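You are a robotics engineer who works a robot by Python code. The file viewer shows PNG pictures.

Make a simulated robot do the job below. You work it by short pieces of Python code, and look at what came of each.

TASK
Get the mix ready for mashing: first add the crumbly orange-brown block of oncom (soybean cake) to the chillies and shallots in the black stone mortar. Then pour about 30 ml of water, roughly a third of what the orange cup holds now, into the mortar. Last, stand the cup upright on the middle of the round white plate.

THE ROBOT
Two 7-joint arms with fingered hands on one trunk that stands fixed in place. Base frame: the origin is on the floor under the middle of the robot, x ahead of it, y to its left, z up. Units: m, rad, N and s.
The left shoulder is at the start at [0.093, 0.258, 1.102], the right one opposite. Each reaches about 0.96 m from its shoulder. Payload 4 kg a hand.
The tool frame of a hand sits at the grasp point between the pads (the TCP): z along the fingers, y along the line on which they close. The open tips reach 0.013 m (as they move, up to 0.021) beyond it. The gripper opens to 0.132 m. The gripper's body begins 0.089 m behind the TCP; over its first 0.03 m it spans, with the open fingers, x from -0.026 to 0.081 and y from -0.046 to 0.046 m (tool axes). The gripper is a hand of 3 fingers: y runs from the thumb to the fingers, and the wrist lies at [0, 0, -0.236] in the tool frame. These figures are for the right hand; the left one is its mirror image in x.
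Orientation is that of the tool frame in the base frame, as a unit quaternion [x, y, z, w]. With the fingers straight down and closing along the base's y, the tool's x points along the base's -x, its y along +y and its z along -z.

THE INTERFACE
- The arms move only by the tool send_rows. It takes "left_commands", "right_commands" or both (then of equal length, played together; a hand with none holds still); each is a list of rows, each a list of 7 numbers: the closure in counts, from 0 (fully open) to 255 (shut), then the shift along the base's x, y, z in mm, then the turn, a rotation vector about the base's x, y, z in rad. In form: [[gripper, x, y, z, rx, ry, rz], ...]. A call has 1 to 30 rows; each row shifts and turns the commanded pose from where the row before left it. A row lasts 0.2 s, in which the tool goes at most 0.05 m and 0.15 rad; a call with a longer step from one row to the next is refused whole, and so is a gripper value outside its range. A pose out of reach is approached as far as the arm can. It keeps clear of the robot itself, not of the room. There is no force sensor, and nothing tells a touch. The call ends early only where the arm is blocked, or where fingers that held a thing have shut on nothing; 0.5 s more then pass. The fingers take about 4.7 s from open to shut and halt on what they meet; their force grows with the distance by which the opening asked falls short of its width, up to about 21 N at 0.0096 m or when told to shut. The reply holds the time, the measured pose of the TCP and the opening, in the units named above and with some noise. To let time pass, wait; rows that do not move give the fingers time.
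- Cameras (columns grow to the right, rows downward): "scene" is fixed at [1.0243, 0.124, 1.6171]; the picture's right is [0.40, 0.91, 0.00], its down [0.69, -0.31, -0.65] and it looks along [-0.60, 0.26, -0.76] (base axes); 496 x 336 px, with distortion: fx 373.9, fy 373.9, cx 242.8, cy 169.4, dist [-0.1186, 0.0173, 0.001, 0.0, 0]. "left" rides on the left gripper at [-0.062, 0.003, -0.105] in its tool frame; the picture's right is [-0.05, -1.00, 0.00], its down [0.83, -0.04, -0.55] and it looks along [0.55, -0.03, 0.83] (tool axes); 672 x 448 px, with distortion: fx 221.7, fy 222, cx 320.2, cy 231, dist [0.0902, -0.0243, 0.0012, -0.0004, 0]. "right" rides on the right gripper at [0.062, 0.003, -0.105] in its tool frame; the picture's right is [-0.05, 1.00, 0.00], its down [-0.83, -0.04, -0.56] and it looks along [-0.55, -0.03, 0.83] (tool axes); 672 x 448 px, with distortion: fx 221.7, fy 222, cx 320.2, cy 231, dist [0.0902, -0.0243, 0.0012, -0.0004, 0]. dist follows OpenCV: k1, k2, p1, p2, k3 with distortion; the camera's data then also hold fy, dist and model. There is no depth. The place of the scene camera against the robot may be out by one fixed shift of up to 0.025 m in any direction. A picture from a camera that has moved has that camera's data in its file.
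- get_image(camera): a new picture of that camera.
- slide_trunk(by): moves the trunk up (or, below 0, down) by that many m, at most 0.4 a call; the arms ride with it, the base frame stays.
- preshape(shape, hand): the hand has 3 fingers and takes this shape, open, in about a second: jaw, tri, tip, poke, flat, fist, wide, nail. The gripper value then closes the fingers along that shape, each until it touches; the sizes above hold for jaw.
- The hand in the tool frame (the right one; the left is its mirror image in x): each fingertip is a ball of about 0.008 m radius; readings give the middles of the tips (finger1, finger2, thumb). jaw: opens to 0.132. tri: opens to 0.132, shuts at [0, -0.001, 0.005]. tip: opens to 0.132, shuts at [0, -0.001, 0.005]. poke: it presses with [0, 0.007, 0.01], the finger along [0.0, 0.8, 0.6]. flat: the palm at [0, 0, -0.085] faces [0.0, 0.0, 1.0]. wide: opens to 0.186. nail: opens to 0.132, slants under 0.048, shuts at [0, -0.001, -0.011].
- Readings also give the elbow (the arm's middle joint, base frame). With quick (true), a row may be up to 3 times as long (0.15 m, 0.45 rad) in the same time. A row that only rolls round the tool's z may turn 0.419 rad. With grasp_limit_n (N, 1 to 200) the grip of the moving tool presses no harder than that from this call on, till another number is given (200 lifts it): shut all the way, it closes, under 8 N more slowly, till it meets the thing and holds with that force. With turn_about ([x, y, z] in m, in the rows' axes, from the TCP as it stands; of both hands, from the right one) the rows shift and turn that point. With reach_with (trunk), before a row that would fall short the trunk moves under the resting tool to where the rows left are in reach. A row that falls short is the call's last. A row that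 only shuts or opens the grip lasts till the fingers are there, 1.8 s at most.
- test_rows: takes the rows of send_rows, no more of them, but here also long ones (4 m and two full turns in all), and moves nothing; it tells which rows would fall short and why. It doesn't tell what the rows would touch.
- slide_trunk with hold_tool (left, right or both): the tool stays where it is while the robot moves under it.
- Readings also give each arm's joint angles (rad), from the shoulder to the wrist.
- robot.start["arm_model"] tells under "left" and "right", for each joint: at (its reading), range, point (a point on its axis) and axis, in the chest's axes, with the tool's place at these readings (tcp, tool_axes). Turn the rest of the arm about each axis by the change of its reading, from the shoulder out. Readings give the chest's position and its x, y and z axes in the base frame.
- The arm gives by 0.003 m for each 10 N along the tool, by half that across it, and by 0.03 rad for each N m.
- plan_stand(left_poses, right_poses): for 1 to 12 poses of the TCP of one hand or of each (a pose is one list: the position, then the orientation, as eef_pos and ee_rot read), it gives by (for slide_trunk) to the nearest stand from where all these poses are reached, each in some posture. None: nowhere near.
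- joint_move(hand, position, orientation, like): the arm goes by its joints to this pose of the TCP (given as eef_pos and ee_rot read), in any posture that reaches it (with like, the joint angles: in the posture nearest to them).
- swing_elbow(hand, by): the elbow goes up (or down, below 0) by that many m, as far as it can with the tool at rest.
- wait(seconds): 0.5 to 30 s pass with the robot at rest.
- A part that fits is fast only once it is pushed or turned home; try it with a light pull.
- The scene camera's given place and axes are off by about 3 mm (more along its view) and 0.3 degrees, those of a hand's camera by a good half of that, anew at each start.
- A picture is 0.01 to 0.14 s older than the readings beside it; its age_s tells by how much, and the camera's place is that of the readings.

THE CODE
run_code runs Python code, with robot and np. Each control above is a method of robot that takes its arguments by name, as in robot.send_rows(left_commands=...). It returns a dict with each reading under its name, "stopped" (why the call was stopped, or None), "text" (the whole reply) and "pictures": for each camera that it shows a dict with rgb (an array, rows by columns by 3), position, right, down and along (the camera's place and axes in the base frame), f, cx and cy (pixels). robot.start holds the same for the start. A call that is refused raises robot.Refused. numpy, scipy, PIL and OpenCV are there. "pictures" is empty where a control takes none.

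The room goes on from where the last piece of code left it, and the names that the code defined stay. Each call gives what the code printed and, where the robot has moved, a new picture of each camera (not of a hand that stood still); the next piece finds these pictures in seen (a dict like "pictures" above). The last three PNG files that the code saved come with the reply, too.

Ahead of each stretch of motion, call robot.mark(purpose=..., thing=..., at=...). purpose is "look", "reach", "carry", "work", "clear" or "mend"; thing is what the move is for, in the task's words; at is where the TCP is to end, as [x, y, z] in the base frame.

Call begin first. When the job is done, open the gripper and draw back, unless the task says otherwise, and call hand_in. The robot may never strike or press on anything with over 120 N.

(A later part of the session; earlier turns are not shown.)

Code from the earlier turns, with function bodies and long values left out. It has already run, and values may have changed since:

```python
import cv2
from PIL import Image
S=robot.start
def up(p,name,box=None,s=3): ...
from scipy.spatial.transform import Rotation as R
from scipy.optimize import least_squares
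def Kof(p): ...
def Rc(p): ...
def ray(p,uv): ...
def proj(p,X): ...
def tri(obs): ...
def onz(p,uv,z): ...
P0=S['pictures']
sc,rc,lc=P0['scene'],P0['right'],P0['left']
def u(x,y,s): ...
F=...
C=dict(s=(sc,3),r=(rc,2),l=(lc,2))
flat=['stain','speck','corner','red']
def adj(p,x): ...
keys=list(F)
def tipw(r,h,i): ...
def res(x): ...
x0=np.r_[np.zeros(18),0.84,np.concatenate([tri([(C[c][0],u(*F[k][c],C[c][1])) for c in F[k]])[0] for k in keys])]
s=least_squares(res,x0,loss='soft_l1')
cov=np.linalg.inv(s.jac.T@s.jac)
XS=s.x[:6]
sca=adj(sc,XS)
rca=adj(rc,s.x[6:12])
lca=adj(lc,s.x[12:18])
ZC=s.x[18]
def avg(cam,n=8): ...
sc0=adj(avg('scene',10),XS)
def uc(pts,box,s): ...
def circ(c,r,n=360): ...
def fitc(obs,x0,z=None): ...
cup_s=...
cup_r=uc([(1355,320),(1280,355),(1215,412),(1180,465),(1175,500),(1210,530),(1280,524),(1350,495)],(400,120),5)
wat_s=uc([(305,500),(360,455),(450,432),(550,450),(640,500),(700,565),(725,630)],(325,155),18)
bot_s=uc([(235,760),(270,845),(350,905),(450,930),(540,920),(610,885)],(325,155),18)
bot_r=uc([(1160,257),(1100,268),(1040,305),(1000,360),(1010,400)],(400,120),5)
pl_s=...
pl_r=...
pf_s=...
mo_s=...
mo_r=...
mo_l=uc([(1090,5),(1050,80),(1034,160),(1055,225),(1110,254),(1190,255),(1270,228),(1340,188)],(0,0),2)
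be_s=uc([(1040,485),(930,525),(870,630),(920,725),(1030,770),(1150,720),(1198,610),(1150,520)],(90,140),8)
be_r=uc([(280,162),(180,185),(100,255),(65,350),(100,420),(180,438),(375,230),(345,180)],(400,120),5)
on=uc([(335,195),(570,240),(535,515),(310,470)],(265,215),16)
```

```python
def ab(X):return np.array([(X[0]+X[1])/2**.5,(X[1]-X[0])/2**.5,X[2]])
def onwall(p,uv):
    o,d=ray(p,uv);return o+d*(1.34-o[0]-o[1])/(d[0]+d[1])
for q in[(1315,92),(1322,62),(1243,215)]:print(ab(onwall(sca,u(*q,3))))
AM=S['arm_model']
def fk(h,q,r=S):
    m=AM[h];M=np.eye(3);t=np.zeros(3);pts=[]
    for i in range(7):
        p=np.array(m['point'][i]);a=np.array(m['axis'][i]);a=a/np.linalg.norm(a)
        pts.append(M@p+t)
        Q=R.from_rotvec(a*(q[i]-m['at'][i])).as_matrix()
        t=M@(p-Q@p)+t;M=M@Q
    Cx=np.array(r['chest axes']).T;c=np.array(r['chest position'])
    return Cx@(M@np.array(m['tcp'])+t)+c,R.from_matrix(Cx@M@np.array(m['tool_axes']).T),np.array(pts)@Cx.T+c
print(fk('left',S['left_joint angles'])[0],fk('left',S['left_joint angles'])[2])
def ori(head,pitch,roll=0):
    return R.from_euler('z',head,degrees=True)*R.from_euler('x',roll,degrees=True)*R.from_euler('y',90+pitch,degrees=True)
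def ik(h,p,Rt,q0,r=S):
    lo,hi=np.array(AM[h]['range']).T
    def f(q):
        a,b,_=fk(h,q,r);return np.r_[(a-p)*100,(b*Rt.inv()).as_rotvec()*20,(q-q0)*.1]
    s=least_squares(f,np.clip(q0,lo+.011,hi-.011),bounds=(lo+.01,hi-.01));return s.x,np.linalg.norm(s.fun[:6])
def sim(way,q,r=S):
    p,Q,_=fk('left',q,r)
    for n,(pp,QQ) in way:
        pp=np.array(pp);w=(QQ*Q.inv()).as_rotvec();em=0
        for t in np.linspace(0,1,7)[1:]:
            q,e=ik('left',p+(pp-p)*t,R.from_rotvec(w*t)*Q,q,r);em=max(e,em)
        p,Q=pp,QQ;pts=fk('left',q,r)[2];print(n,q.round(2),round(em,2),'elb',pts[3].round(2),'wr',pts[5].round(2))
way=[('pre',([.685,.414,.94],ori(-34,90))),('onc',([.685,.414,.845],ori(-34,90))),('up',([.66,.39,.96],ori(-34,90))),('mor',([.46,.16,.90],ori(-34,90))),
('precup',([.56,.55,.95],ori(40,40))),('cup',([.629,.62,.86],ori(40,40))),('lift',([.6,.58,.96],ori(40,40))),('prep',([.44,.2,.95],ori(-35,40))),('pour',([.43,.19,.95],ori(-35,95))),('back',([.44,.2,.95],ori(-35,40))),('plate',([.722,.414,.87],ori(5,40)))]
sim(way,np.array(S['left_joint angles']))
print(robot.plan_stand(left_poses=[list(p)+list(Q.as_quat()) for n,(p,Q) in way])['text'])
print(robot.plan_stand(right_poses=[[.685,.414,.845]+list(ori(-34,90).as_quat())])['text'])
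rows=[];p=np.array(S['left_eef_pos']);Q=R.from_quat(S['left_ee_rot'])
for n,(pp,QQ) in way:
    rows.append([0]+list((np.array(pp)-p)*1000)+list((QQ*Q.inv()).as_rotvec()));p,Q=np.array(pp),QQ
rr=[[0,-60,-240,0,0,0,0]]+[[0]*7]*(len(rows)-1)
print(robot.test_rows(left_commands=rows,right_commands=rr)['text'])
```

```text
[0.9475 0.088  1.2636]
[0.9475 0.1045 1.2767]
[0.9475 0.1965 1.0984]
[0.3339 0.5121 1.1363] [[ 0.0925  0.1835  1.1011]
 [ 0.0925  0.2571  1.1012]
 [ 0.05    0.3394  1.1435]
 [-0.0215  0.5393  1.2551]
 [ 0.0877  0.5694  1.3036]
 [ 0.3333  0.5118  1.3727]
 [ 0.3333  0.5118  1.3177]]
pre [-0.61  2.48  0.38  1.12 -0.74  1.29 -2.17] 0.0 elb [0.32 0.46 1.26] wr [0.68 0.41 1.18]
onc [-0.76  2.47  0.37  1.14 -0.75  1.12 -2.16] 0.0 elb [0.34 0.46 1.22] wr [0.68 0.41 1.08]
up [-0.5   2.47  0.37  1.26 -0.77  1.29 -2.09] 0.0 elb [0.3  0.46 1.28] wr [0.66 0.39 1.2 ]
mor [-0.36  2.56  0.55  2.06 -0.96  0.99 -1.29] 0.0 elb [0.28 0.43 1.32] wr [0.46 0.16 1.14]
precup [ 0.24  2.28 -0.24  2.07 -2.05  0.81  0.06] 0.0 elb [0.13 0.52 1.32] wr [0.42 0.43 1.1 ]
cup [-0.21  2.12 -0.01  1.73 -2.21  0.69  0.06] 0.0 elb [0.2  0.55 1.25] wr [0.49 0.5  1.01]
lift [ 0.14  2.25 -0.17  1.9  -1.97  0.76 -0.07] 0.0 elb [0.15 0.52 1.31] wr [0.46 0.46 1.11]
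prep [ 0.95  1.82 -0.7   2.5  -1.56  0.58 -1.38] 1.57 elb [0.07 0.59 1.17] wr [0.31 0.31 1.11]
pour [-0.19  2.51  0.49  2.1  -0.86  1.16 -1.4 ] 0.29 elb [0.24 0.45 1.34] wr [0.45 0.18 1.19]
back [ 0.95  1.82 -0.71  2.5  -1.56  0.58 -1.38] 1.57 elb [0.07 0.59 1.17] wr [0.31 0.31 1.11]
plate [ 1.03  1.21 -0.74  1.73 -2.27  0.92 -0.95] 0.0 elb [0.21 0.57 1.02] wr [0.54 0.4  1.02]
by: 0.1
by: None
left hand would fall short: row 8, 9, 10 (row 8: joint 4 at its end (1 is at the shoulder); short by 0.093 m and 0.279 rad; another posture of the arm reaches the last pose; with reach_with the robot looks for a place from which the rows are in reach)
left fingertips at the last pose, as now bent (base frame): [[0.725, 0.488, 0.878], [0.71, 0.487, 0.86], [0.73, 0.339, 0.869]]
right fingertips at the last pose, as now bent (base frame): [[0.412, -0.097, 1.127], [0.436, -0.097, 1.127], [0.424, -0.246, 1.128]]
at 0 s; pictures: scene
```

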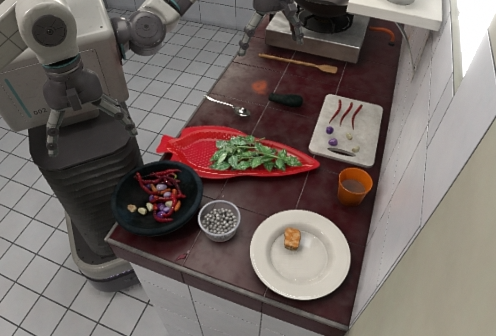

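```python
from scipy.interpolate import PchipInterpolator
cur={h:[np.array(S[h+'_eef_pos']),R.from_quat(S[h+'_ee_rot']),0] for h in('left','right')}
def ease(n,k=.25):
    t=(np.arange(n)+.5)/n;v=np.minimum(1,np.minimum(t,1-t)/k);return np.cumsum(v)/v.sum()
def path(h,wps,n,g=None,k=.25):
    p0,Q0,g0=cur[h];g=g0 if g is None else g
    P=np.array([p0]+[w[0] for w in wps],float);Qs=[Q0]+[w[1] for w in wps]
    d=[max(np.linalg.norm(P[i+1]-P[i]),(Qs[i+1]*Qs[i].inv()).magnitude()/3.5,1e-6) for i in range(len(P)-1)]
    s=np.r_[0,np.cumsum(d)]/sum(d)
    from scipy.spatial.transform import Slerp
    fp=PchipInterpolator(s,P);fq=Slerp(s,R.concatenate(Qs))
    return [(fp(t),fq(min(t,s[-1])),g0+(g-g0)*(i+1)/n) for i,t in enumerate(ease(n,k))]
def torows(h,ps):
    p,Q,_=cur[h];rows=[]
    for pp,QQ,g in ps:
        rows.append([int(round(g))]+[float(v) for v in (pp-p)*1000]+[float(v) for v in (QQ*Q.inv()).as_rotvec()]);p,Q=pp,QQ
    return rows
def go(L=None,Rr=None,test=False,**kw):
    global last
    a={}
    if L:a['left_commands']=torows('left',L)
    if Rr:a['right_commands']=torows('right',Rr)
    if test:
        for v in a.values():v=np.array(v);print('max step',np.linalg.norm(v[:,1:4],axis=1).max(),np.linalg.norm(v[:,4:],axis=1).max())
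        t=robot.test_rows(**a)['text'];print(t);return t
    last=robot.send_rows(**a,**kw)
    if L:cur['left']=list(L[-1])
    if Rr:cur['right']=list(Rr[-1])
    print(last['text']);print('stopped',last['stopped'])
    print('err',np.array(last['left_eef_pos'])-cur['left'][0],(R.from_quat(last['left_ee_rot'])*cur['left'][1].inv()).as_rotvec())
    return last
L=path('left',[([.50,.425,1.06],ori(-17,90)),([.685,.414,.925],ori(-34,90))],15,g=130)
Rr=path('right',[([.42,-.17,1.131],cur['right'][1])],10);Rr+= [Rr[-1]]*5
t=go(L,Rr,test=True)
if 'short' not in t:
    robot.mark(purpose='reach',thing='block of oncom',at=[.685,.414,.925])
    go(L,Rr)
```

```text
max step 38.71481396574873 0.05720358647916937
max step 32.84609825169668 0.0
every row is in reach
left fingertips at the last pose, as now bent (base frame): [[0.735, 0.468, 0.922], [0.715, 0.482, 0.922], [0.642, 0.352, 0.923]]
right fingertips at the last pose, as now bent (base frame): [[0.407, -0.097, 1.127], [0.431, -0.097, 1.127], [0.419, -0.246, 1.128]]
clock: 4.2
left_eef_pos: [0.6835, 0.4147, 0.9259]
left_ee_rot: [0.293, 0.956, 0.0, 0.001]
left_opening: 0.0644
left_shape: jaw
left_fingertips: [[-0.0122, 0.04, 0.0054], [0.0116, 0.0404, 0.0058], [0.0002, -0.0423, 0.0043]]
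left_joint angles: [-0.632, 2.416, 0.478, 1.157, -0.857, 1.299, -2.114]
left_elbow: [0.3143, 0.4749, 1.247]
right_eef_pos: [0.4182, -0.1716, 1.1314]
right_ee_rot: [-0.002, 1.0, -0.001, -0.002]
right_opening: 0.132
right_shape: jaw
right_fingertips: [[0.0125, 0.0732, 0.0053], [-0.0121, 0.0738, 0.0048], [-0.0006, -0.0749, 0.0039]]
right_joint angles: [2.363, 0.901, -1.281, 2.192, 2.292, -1.906, -0.103]
right_elbow: [0.2896, -0.504, 1.2298]
left joints allow a turn about the tool's z of: [0.873, -5.236]
right joints allow a turn about the tool's z of: [3.316, -2.967]
trunk travel left (down, up): [-0.146, 0.315]
chest position: [0.0598, -0.0002, 1.1093]
chest axes: [[0.9665, -0.0001, -0.2567], [0.0, 1.0, -0.0005], [0.2567, 0.0005, 0.9665]]
stopped None
err [-0.0015  0.0007  0.0009] [-0.0006 -0.0019 -0.0014]
at 4 s; pictures: scene, right, left
```

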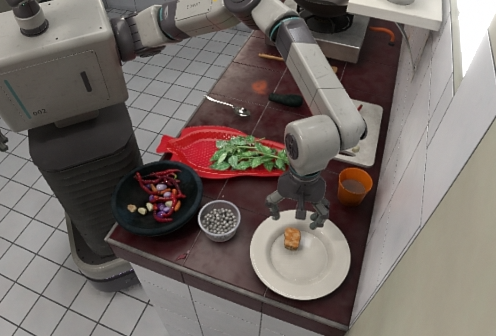

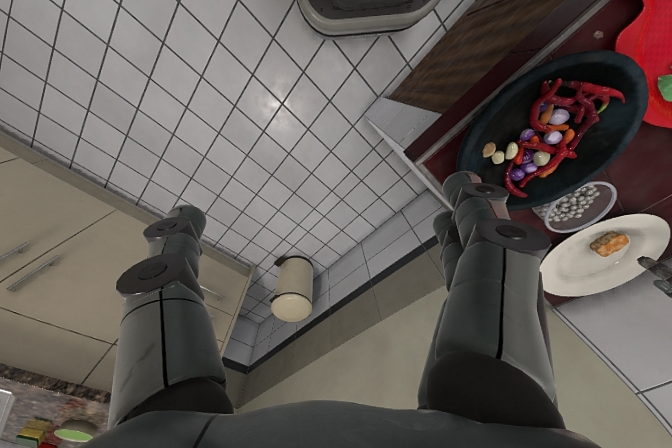

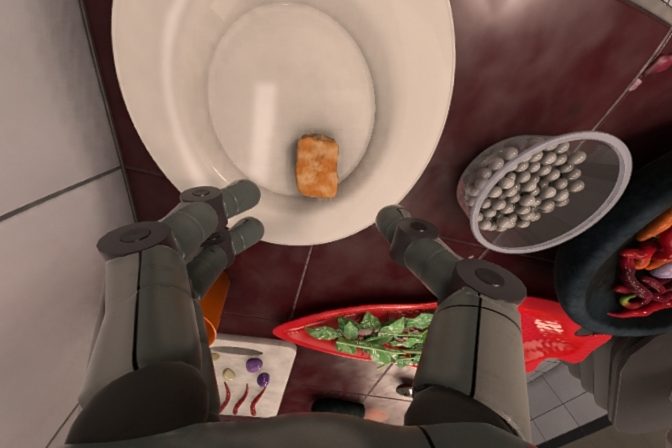

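```python
l1=avg('left',6);r1=avg('right',6);s1=adj(avg('scene',6),XS)
up(l1,'a.png',(90,0,480,270),4)
up(r1,'b.png',(520,170,672,310),8)
up(l1,'c.png',s=2)
```

```text
at 4 s; pictures: a.png, b.png, c.png
```

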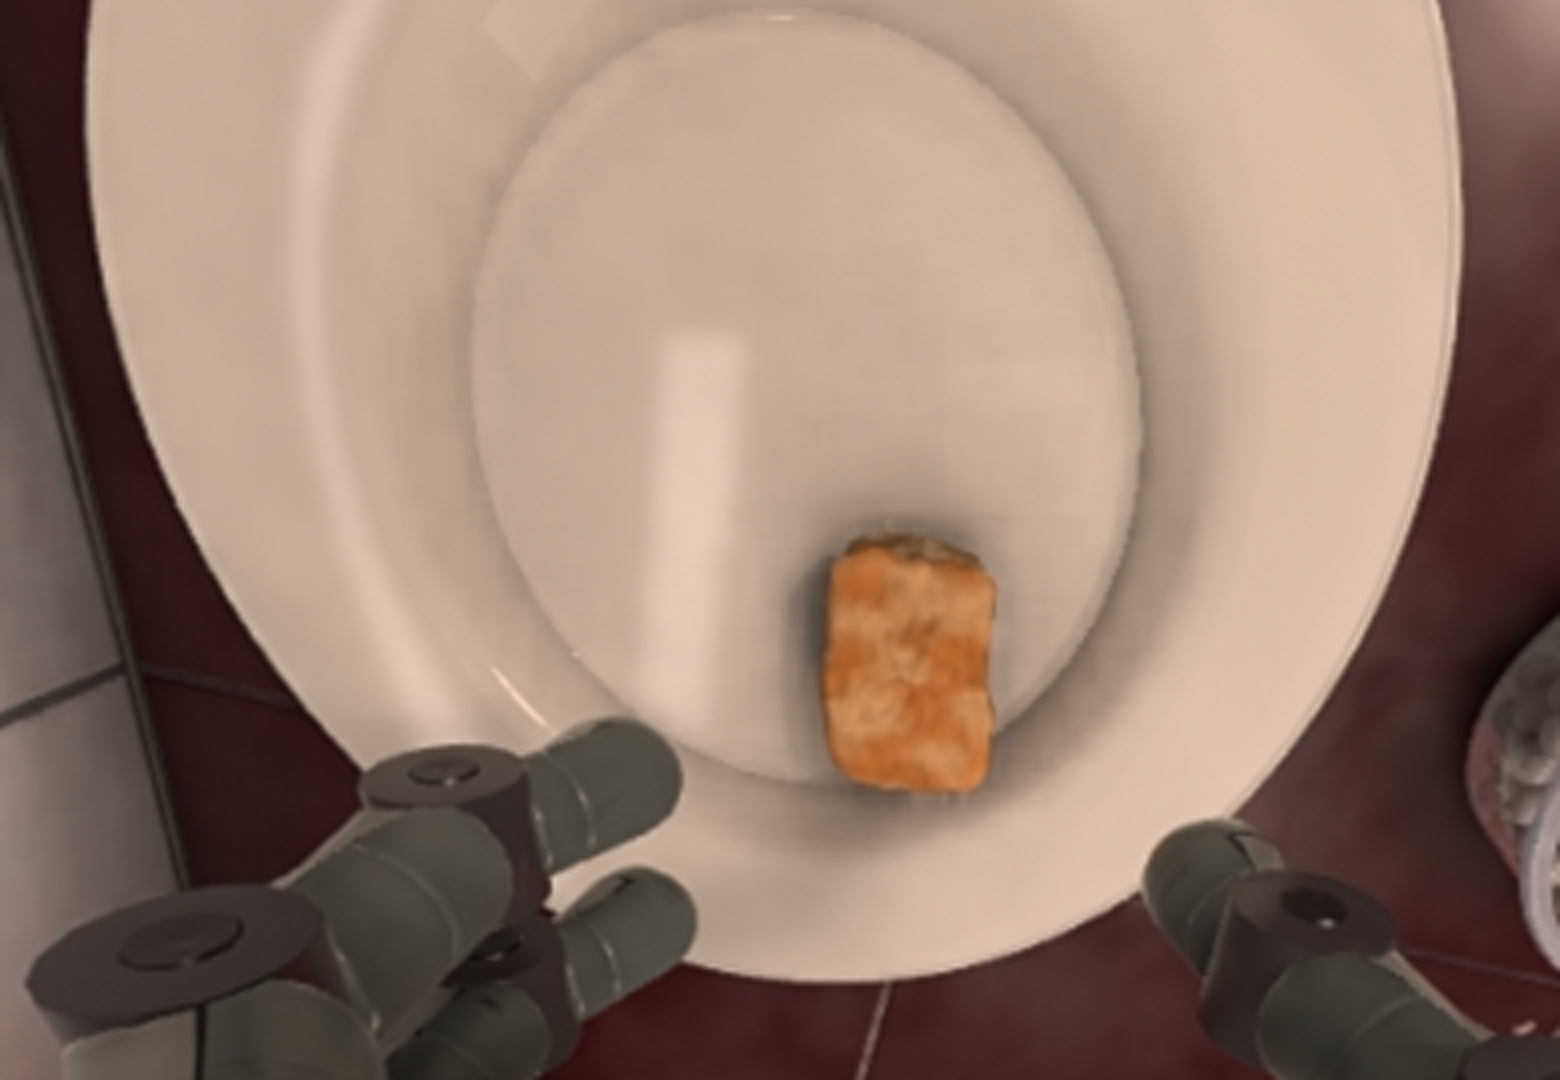

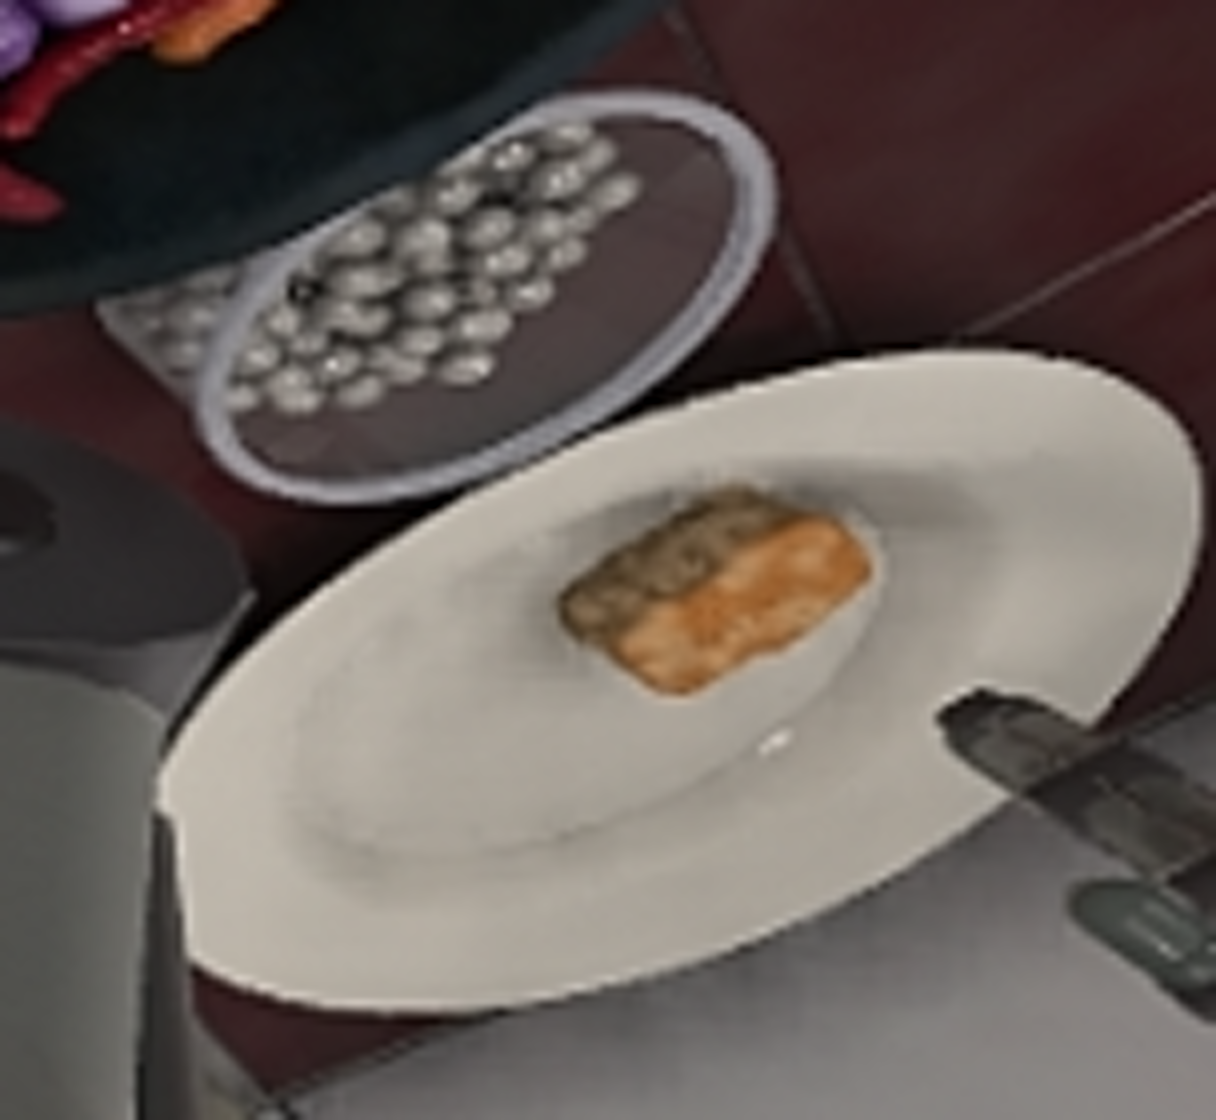

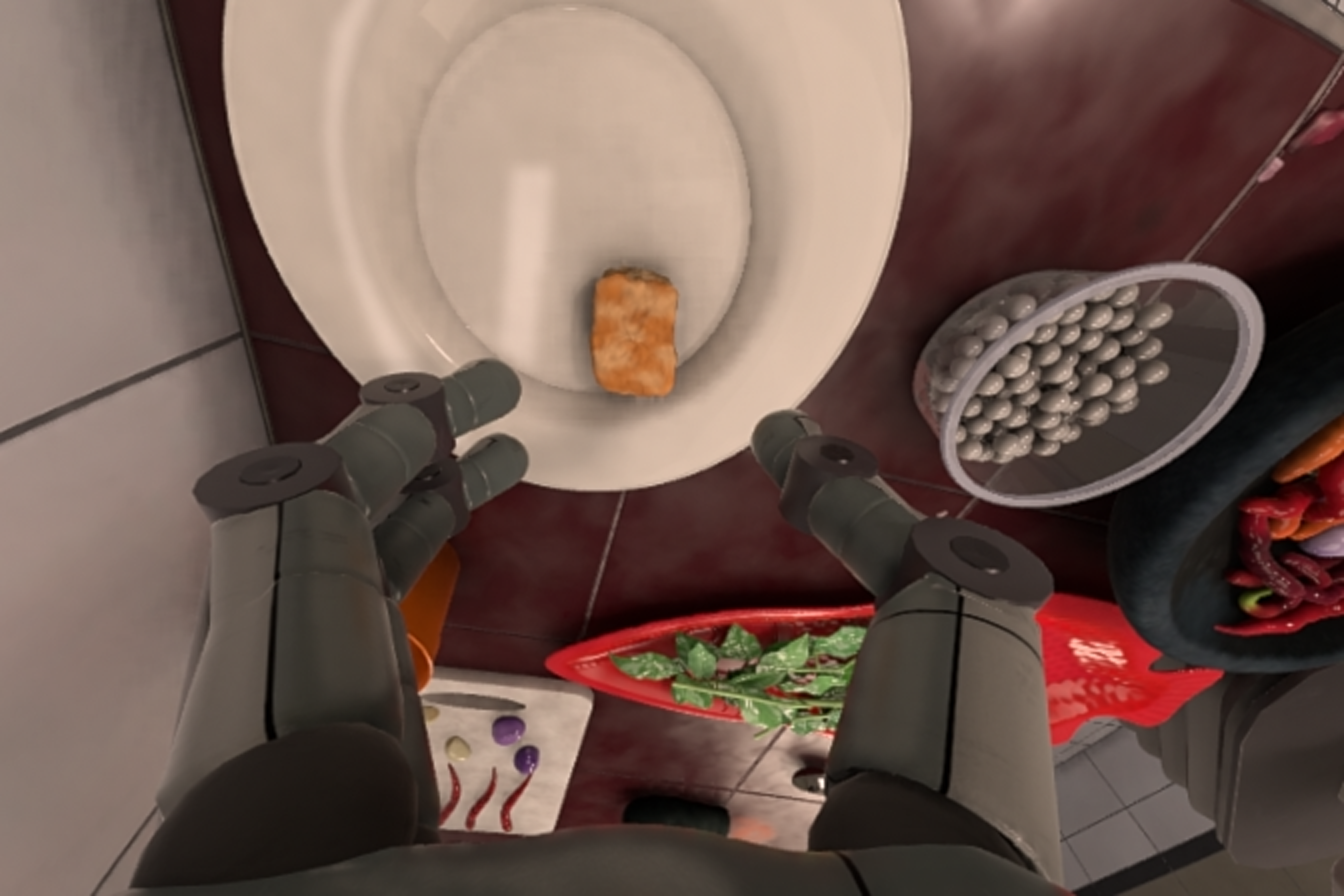

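```python
pf_l=uc([(780,8),(650,45),(540,150),(480,300),(475,430),(510,570),(580,660),(700,755),(800,783),(1020,722),(1100,620),(1142,450),(1115,290),(1030,130),(900,30)],(90,0),4)
pf_r=uc([(885,560),(860,640),(780,730),(650,805),(520,850),(400,858),(320,825),(295,760),(330,680)],(520,170),8)
print('floor l+r',fitc([(l1,pf_l),(r1,pf_r)],[.72,.41,.06,.825]))
print('floor all',fitc([(l1,pf_l),(r1,pf_r),(sca,pf_s)],[.72,.41,.06,.825]))
pl_l=uc([(88,20),(88,180),(130,380),(220,580),(340,750),(720,970),(850,983),(1000,958),(1130,895),(1260,790),(1380,590),(1450,370),(1463,200),(1442,20)],(90,0),4)
pl_r1=uc([(165,770),(280,640),(450,515),(650,415),(850,357),(1000,350),(1130,385),(1200,490),(1175,620),(1110,715),(1000,805),(800,925),(600,990),(420,1013),(280,1000),(200,965)],(520,170),8)
print('rim l+r',fitc([(l1,pl_l),(r1,pl_r1),(rca,pl_r)],[.72,.41,.11,.845]))
print('rim all',fitc([(l1,pl_l),(r1,pl_r1),(rca,pl_r),(sca,pl_s)],[.72,.41,.11,.845]))
cl=uc([(910,672)],(90,0),4)[0];cr=uc([(742,605)],(520,170),8)[0];cs_=uc([(438,355)],(265,215),16)[0]
print(tri([(l1,cl),(r1,cr)]),tri([(l1,cl),(r1,cr),(sca,cs_)]))
zt=tri([(l1,cl),(r1,cr)])[0][2]
cn=np.array([onz(l1,p,zt) for p in uc([(832,548),(998,570),(988,795),(825,782)],(90,0),4)]);print(cn,cn.mean(0))
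print('speck',tri([(l1,u(942,514,2)),(rca,u(944,235,2))]),'red',tri([(l1,u(1271,169,2)),(rca,u(758,381,2))]))
print('wall',[ab(onz(l1,u(*p,2),.82)) for p in[(175,10),(247,335),(272,440)]])
print('cup edge',ab(onz(l1,u(460,560,2),.82)),'traytip',tri([(l1,u(545,663,2)),(sca,u(960,492,3))]))
for n,a,b in[('chilli x',(806,233),(1215,30)),('chilli top',(900,112),(1086,152)),('or',(793,182),(1178,98)),('purp',(739,197),(1240,90)),('purp2',(754,247),(1255,18)),('garl',(719,234),(1281,45))]:
    print(n,tri([(rca,u(*a,2)),(lca,u(*b,2))]))
im=cv2.resize(rca['rgb'][0:200,285:490],None,fx=6,fy=6,interpolation=cv2.INTER_CUBIC)
for x in np.arange(.38,.55,.02):
    for y in np.arange(.08,.25,.02):
        q=(proj(rca,[x,y,.86])[0]-[285,0]+.5)*6;cv2.circle(im,tuple(q.astype(int)),3,(0,255,0),-1)
        cv2.putText(im,'%d,%d'%(round(x*100),round(y*100)),tuple(q.astype(int)),0,.45,(255,255,0))
Image.fromarray(im).save('a.png')
```

```text
floor l+r (array([0.723 , 0.4164, 0.067 , 0.8234]), np.float64(0.0011703478810753873))
floor all (array([0.7225, 0.4149, 0.066 , 0.8249]), np.float64(0.0015428435143778334))
rim l+r (array([0.7229, 0.4165, 0.1155, 0.8422]), np.float64(0.0011073715936123522))
rim all (array([0.7228, 0.4152, 0.1151, 0.8427]), np.float64(0.001558377268516142))
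(array([0.6841, 0.4168, 0.8399]), [np.float64(0.0006442487915664584), np.float64(0.0006442487915666756)]) (array([0.6834, 0.416 , 0.8407]), [np.float64(0.0014415310631094526), np.float64(0.00040761748675141314), np.float64(0.0011884934140047412)])
[[0.7136 0.417  0.8399]
 [0.693  0.3904 0.8399]
 [0.6503 0.4157 0.8399]
 [0.6728 0.4469 0.8399]] [0.6824 0.4175 0.8399]
speck (array([0.4901, 0.3184, 0.8185]), [np.float64(0.00041591511426264), np.float64(0.0004159151142626972)]) red (array([0.6075, 0.1823, 0.8196]), [np.float64(0.00012728614415413484), np.float64(0.0001272861441539649)])
wall [array([ 0.9469, -0.2482,  0.82  ]), array([ 0.9496, -0.1376,  0.82  ]), array([ 0.9499, -0.0797,  0.82  ])]
cup edge [ 0.8533 -0.0099  0.82  ] traytip (array([0.512 , 0.5971, 0.8389]), [np.float64(0.0003577884791695217), np.float64(0.00035778847916948897)])
chilli x (array([0.4732, 0.1909, 0.8713]), [np.float64(3.145646886292207e-05), np.float64(3.145646886301142e-05)])
chilli top (array([0.4116, 0.2348, 0.8762]), [np.float64(0.0003919758600037487), np.float64(0.0003919758600036939)])
or (array([0.4427, 0.1805, 0.8584]), [np.float64(0.0002599465727516701), np.float64(0.00025994657275159853)])
purp (array([0.4492, 0.1437, 0.8584]), [np.float64(9.779874551986367e-05), np.float64(9.779874552007333e-05)])
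purp2 (array([0.4828, 0.1579, 0.8581]), [np.float64(0.0010384740334179073), np.float64(0.0010384740334178828)])
garl (array([0.4726, 0.1311, 0.8569]), [np.float64(0.0010218775054640042), np.float64(0.0010218775054641061)])
at 4 s; pictures: a.png
```

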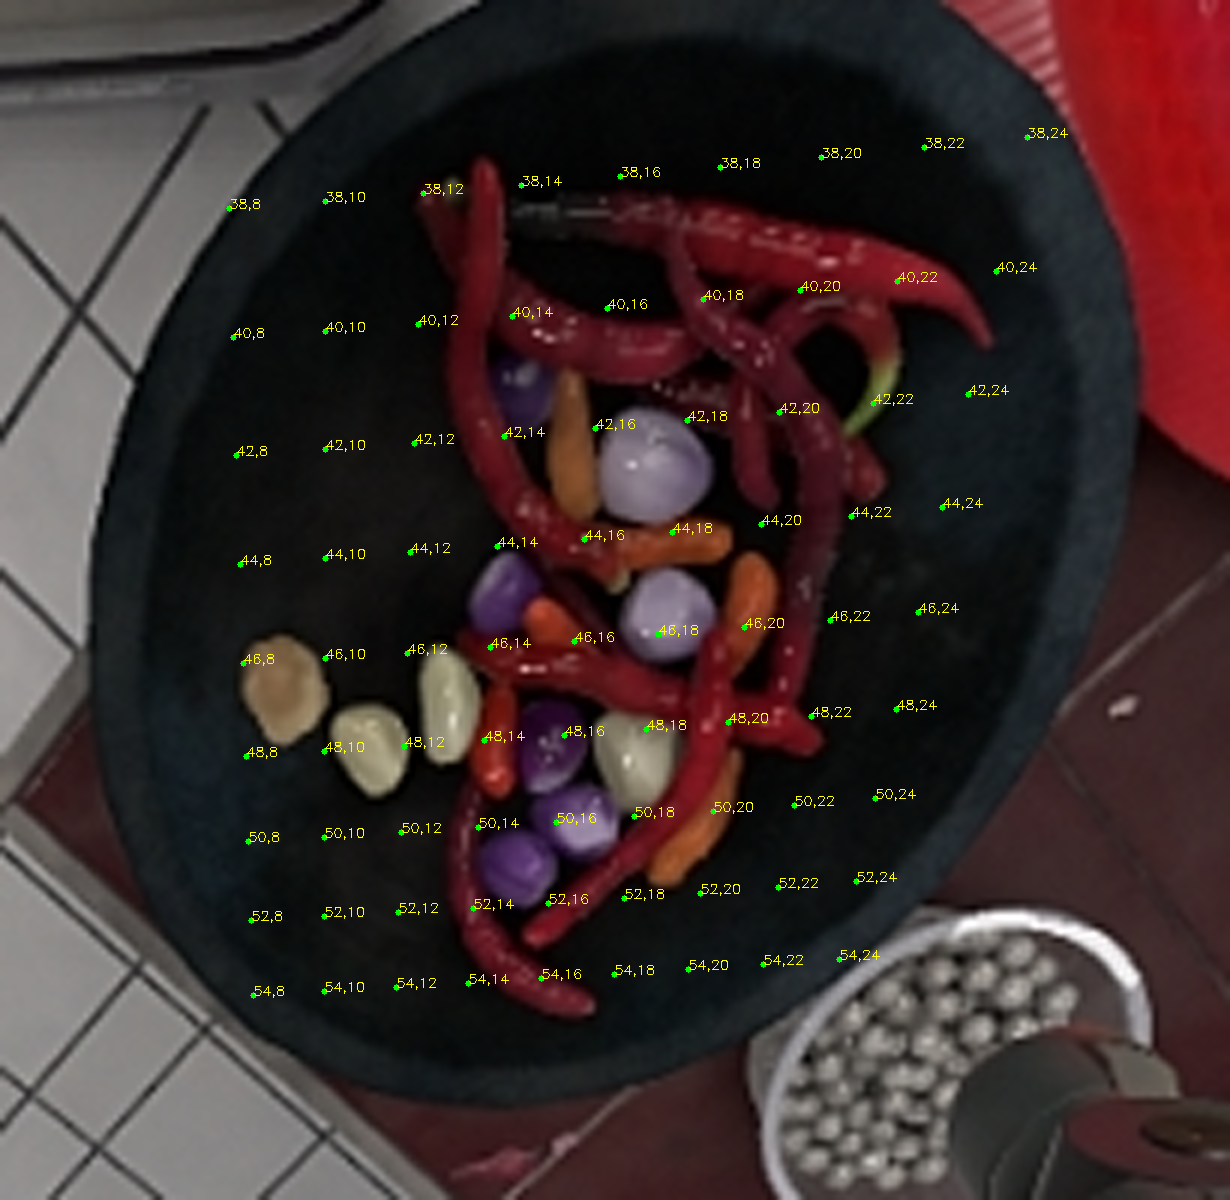

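```python
robot.mark(purpose='reach',thing='block of oncom',at=[.684,.417,.839])
go(path('left',[([.684,.417,.839],ori(-34,90))],7,g=152,k=.4))
up(avg('left',2),'a.png',(170,120,480,330),4)
```

```text
clock: 6.0
left_eef_pos: [0.6834, 0.4156, 0.8439]
left_ee_rot: [0.292, 0.956, -0.003, 0.002]
left_opening: 0.0524
left_shape: jaw
left_fingertips: [[-0.0124, 0.0354, 0.0054], [0.0121, 0.0352, 0.0049], [0.0006, -0.0326, 0.0034]]
left_joint angles: [-0.763, 2.407, 0.466, 1.169, -0.86, 1.152, -2.115]
left_elbow: [0.3306, 0.4739, 1.2126]
right_eef_pos: [0.4182, -0.1717, 1.1312]
right_ee_rot: [-0.002, 1.0, -0.001, -0.002]
right_opening: 0.132
right_shape: jaw
right_fingertips: [[0.0125, 0.0732, 0.0053], [-0.0121, 0.0738, 0.0048], [-0.0006, -0.0749, 0.0039]]
right_joint angles: [2.363, 0.901, -1.281, 2.192, 2.29, -1.906, -0.103]
right_elbow: [0.2896, -0.5053, 1.2308]
left joints allow a turn about the tool's z of: [0.873, -5.236]
trunk travel left (down, up): [-0.146, 0.315]
chest position: [0.0597, -0.0004, 1.1094]
chest axes: [[0.9665, -0.0001, -0.2566], [0.0001, 1.0, -0.0004], [0.2566, 0.0003, 0.9665]]
stopped None
err [-0.0006 -0.0014  0.0049] [-0.0069 -0.0021  0.0005]
at 6 s; pictures: scene, left, a.png
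```

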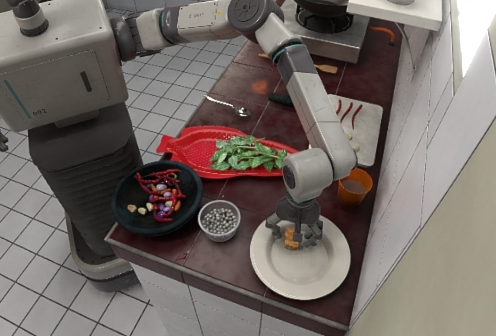

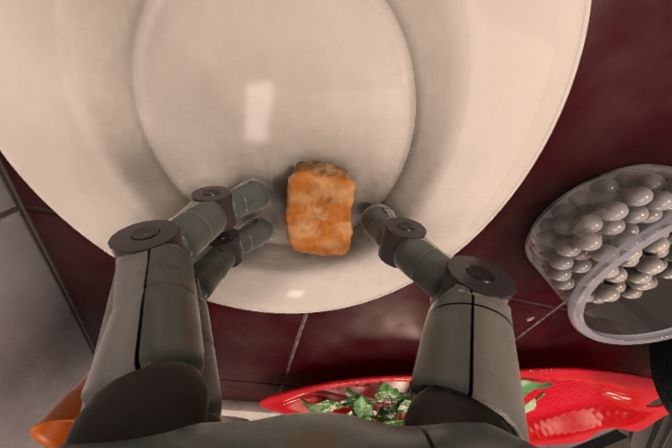

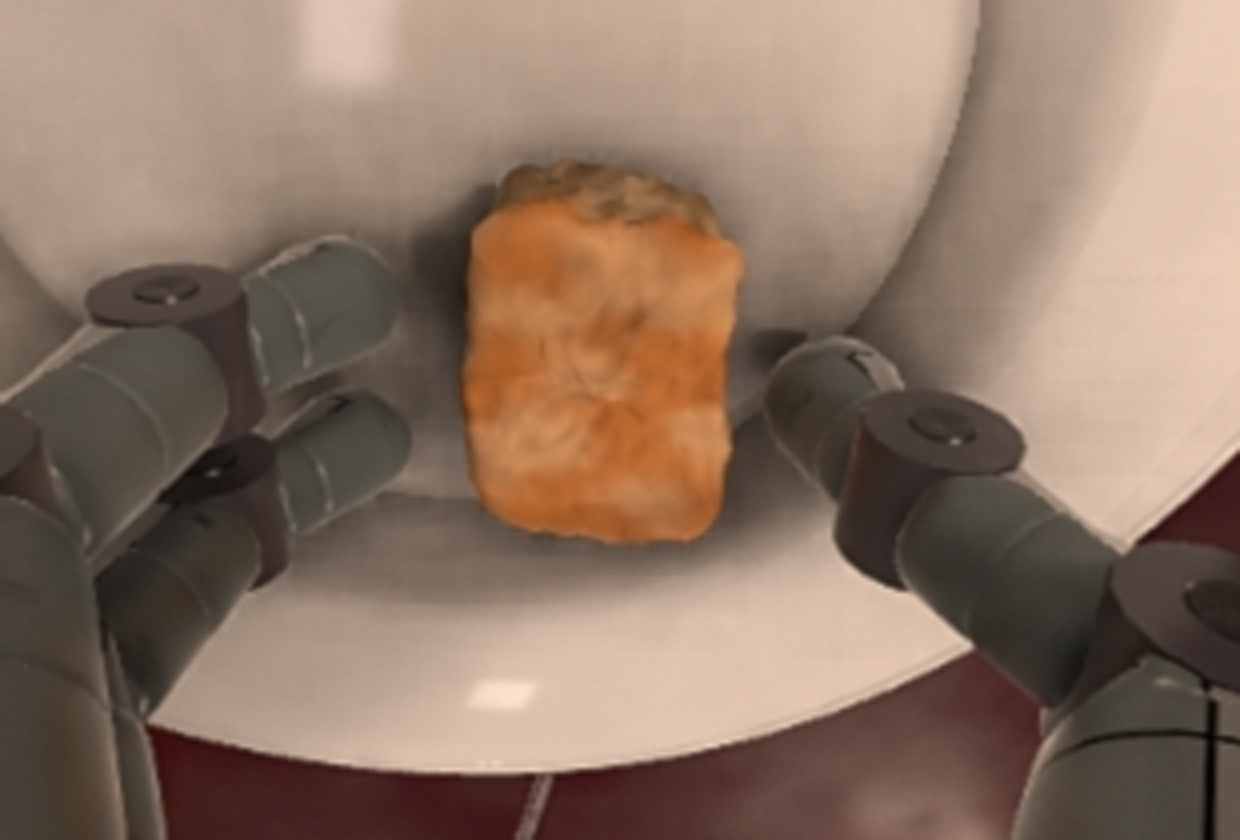

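```python
l2=avg('left',6)
def ortho(p,c,z,half=.03,res=.0002):
    g=np.arange(-half,half,res);X,Y=np.meshgrid(c[0]+g,c[1]+g)
    uv=proj(p,np.c_[X.ravel(),Y.ravel(),np.full(X.size,z)]).astype(np.float32)
    return cv2.remap(p['rgb'],uv[:,0].reshape(X.shape),uv[:,1].reshape(X.shape),cv2.INTER_CUBIC)
c2=uc([(592,388)],(170,120),4)[0];c1=uc([(902,680)],(90,0),4)[0]
print(tri([(l1,c1),(l2,c2)]),tri([(l1,c1),(l2,c2),(r1,cr)]))
pf_l2=[(142,5),(133,60),(140,125),(160,170),(185,200),(385,198),(405,160),(416,105),(410,50),(392,8)]
print(fitc([(l1,pf_l),(l2,pf_l2)],[.72,.41,.06,.825]))
for z in(.838,.842,.846,.85):
    a=[onz(l1,p,z) for p in uc([(824,672),(987,682)],(90,0),4)];b=[onz(l2,p,z) for p in uc([(463,380),(724,392)],(170,120),4)]
    print(z,np.linalg.norm(a[0]-a[1]),np.linalg.norm(b[0]-b[1]))
Image.fromarray(np.vstack([np.hstack([ortho(p,(.684,.417),z,.035) for z in(.838,.842,.846,.85)]) for p in(l1,l2)])).save('a.png')
up(avg('right',4),'b.png',(560,200,672,290),10)
```

```text
(array([0.6849, 0.4178, 0.8435]), [np.float64(0.0003130666296425569), np.float64(0.0003130666296427847)]) (array([0.6837, 0.4185, 0.8398]), [np.float64(0.00043414968562850096), np.float64(0.0007278026263291074), np.float64(0.0006426316193288673)])
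(array([0.7233, 0.4156, 0.0654, 0.83  ]), np.float64(0.0006825766103164491))
0.838 0.03587333926047 0.03750429969542004
0.842 0.03513253721069255 0.03615400987740308
0.846 0.03439173516091517 0.03480372005938625
0.85 0.03365093311113786 0.033453430241369306
at 6 s; pictures: a.png, b.png
```

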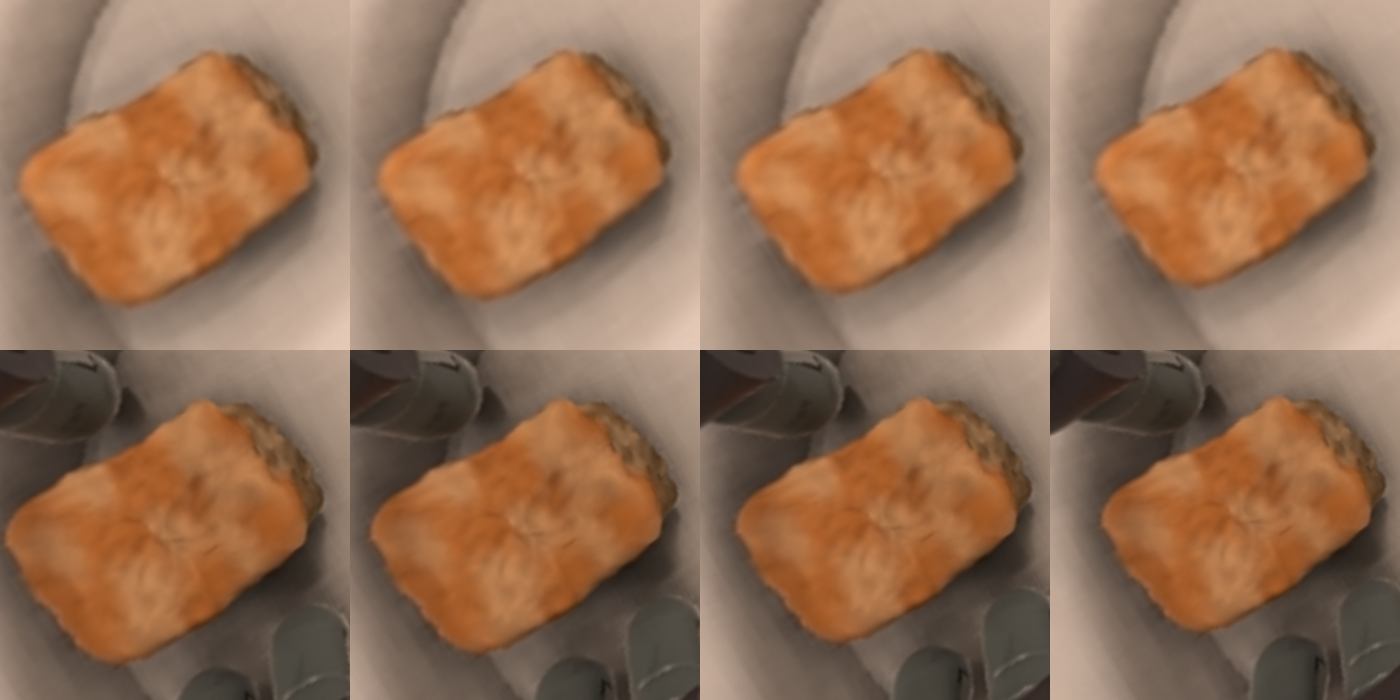

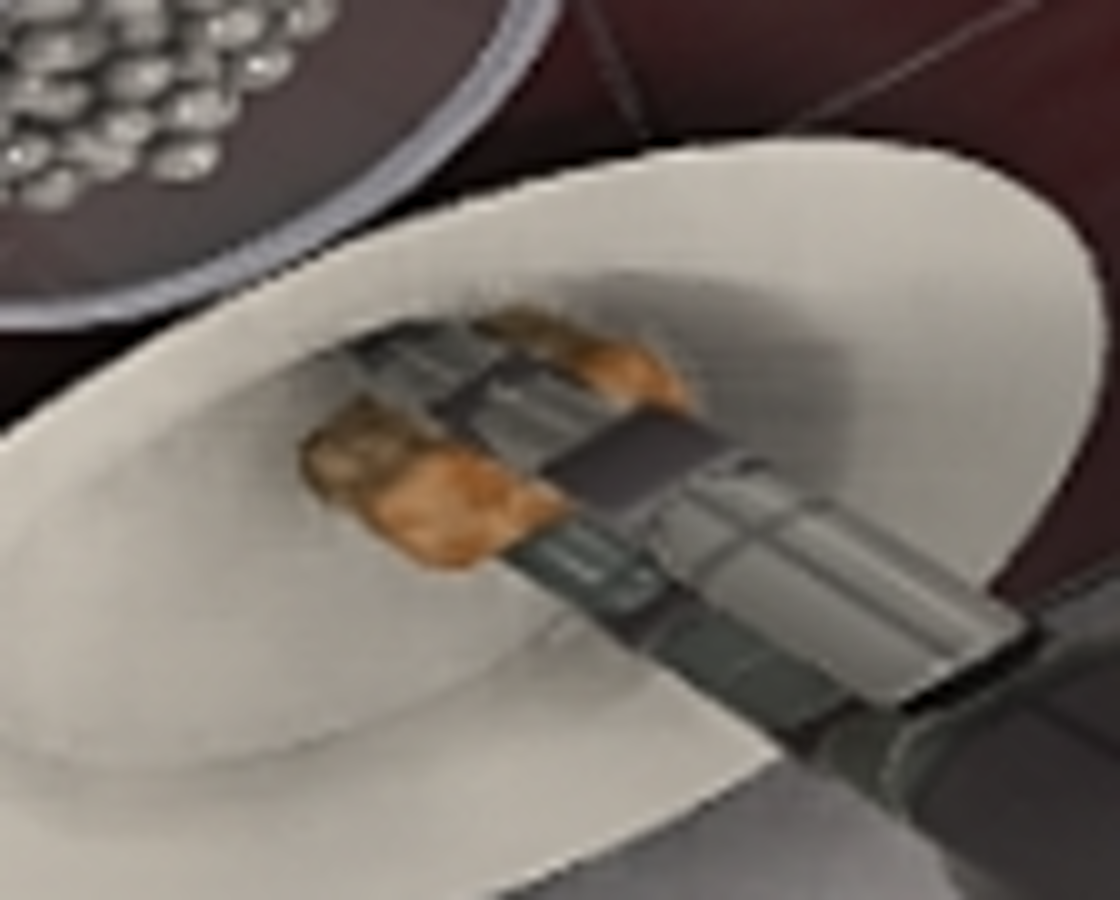

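```python
robot.mark(purpose='reach',thing='block of oncom',at=[.684,.417,.843])
p=np.array([.684,.417,.843]);Q=ori(-34,90)
go([(p,Q,165),(p,Q,255),(p,Q,255)],grasp_limit_n=4)
up(avg('left',2),'a.png',(170,120,480,330),4)
```

```text
clock: 7.7
left_eef_pos: [0.6817, 0.4174, 0.8444]
left_ee_rot: [0.292, 0.956, 0.0, 0.0]
left_opening: 0.0338
left_shape: jaw
left_fingertips: [[-0.0119, 0.025, 0.0046], [0.0114, 0.0254, 0.0048], [-0.0007, -0.0236, 0.0047]]
left_joint angles: [-0.756, 2.407, 0.464, 1.173, -0.864, 1.155, -2.114]
left_elbow: [0.331, 0.4766, 1.2166]
right_eef_pos: [0.4184, -0.1715, 1.1313]
right_ee_rot: [-0.002, 1.0, -0.001, -0.002]
right_opening: 0.132
right_shape: jaw
right_fingertips: [[0.0125, 0.0732, 0.0053], [-0.0121, 0.0738, 0.0048], [-0.0006, -0.0749, 0.0039]]
right_joint angles: [2.363, 0.901, -1.281, 2.192, 2.292, -1.906, -0.103]
right_elbow: [0.2896, -0.5053, 1.2308]
left joints allow a turn about the tool's z of: [0.873, -5.236]
trunk travel left (down, up): [-0.146, 0.315]
chest position: [0.06, -0.0001, 1.1092]
chest axes: [[0.9664, -0.0002, -0.257], [0.0, 1.0, -0.0006], [0.257, 0.0006, 0.9664]]
stopped None
err [-0.0023  0.0004  0.0014] [0.     0.     0.0005]
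at 8 s; pictures: scene, left, a.png
```

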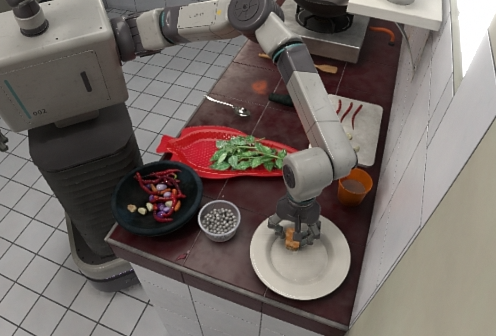

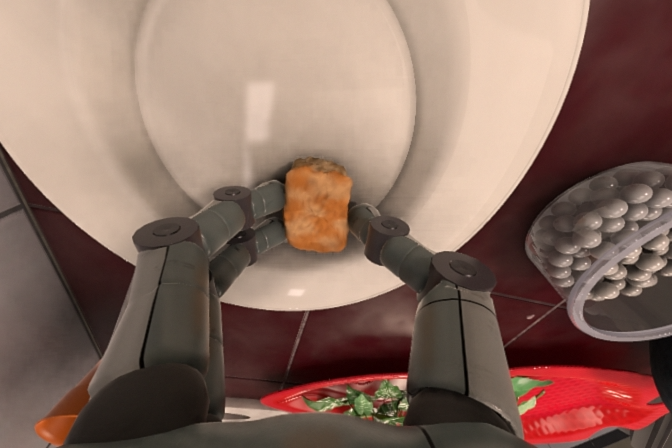

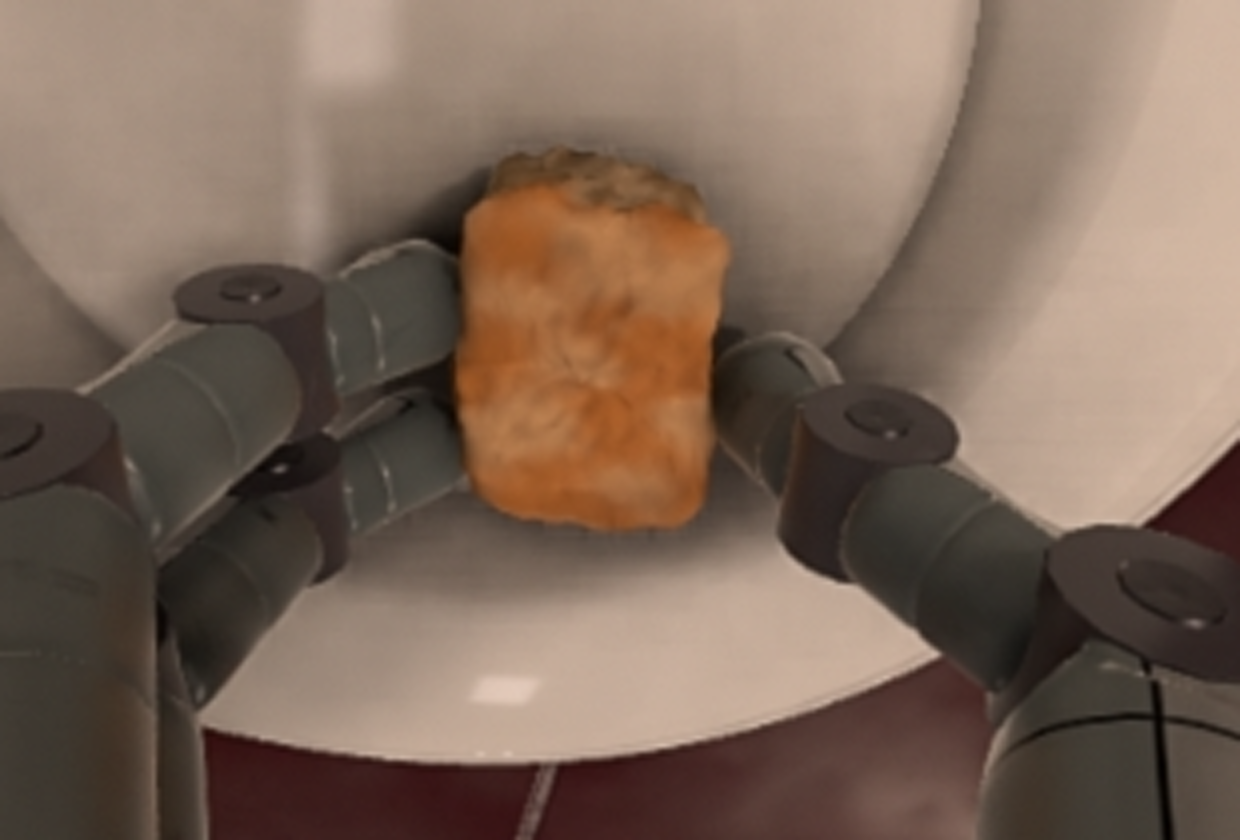

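```python
L=path('left',[([.681,.414,.89],ori(-34,90)),([.63,.355,.945],ori(-34,90)),([.49,.18,.95],ori(-34,90)),([.44,.12,.925],ori(-34,90))],17)
t=go(L,test=True)
if 'short' not in t:
    robot.mark(purpose='carry',thing='block of oncom',at=[.44,.12,.925])
    go(L)
    l3=avg('left',4);up(l3,'a.png',s=2)
```

```text
max step 38.78928813018836 0.0
every row is in reach
left fingertips at the last pose, as now bent (base frame): [[0.463, 0.134, 0.922], [0.443, 0.147, 0.922], [0.425, 0.1, 0.923]]
clock: 12.2
left_eef_pos: [0.4379, 0.1213, 0.9265]
left_ee_rot: [0.292, 0.956, 0.0, -0.001]
left_opening: 0.0331
left_shape: jaw
left_fingertips: [[-0.0119, 0.025, 0.0046], [0.0114, 0.0254, 0.0048], [-0.0007, -0.0236, 0.0047]]
left_joint angles: [-0.593, 2.435, 0.958, 2.07, -1.136, 1.251, -1.038]
left_elbow: [0.3118, 0.4599, 1.2688]
right_eef_pos: [0.4198, -0.1724, 1.1317]
right_ee_rot: [-0.002, 1.0, -0.001, -0.002]
right_opening: 0.132
right_shape: jaw
right_fingertips: [[0.0125, 0.0732, 0.0053], [-0.0121, 0.0738, 0.0048], [-0.0006, -0.0749, 0.0039]]
right_joint angles: [2.361, 0.901, -1.281, 2.19, 2.29, -1.906, -0.105]
right_elbow: [0.287, -0.5079, 1.2307]
left joints allow a turn about the tool's z of: [1.92, -4.014]
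trunk travel left (down, up): [-0.146, 0.315]
chest position: [0.0596, -0.0005, 1.1111]
chest axes: [[0.9667, 0.0, -0.2558], [0.0, 1.0, 0.0002], [0.2558, -0.0002, 0.9667]]
stopped None
err [-0.0021  0.0013  0.0015] [0.0006 0.0019 0.0005]
at 12 s; pictures: scene, left, a.png
```

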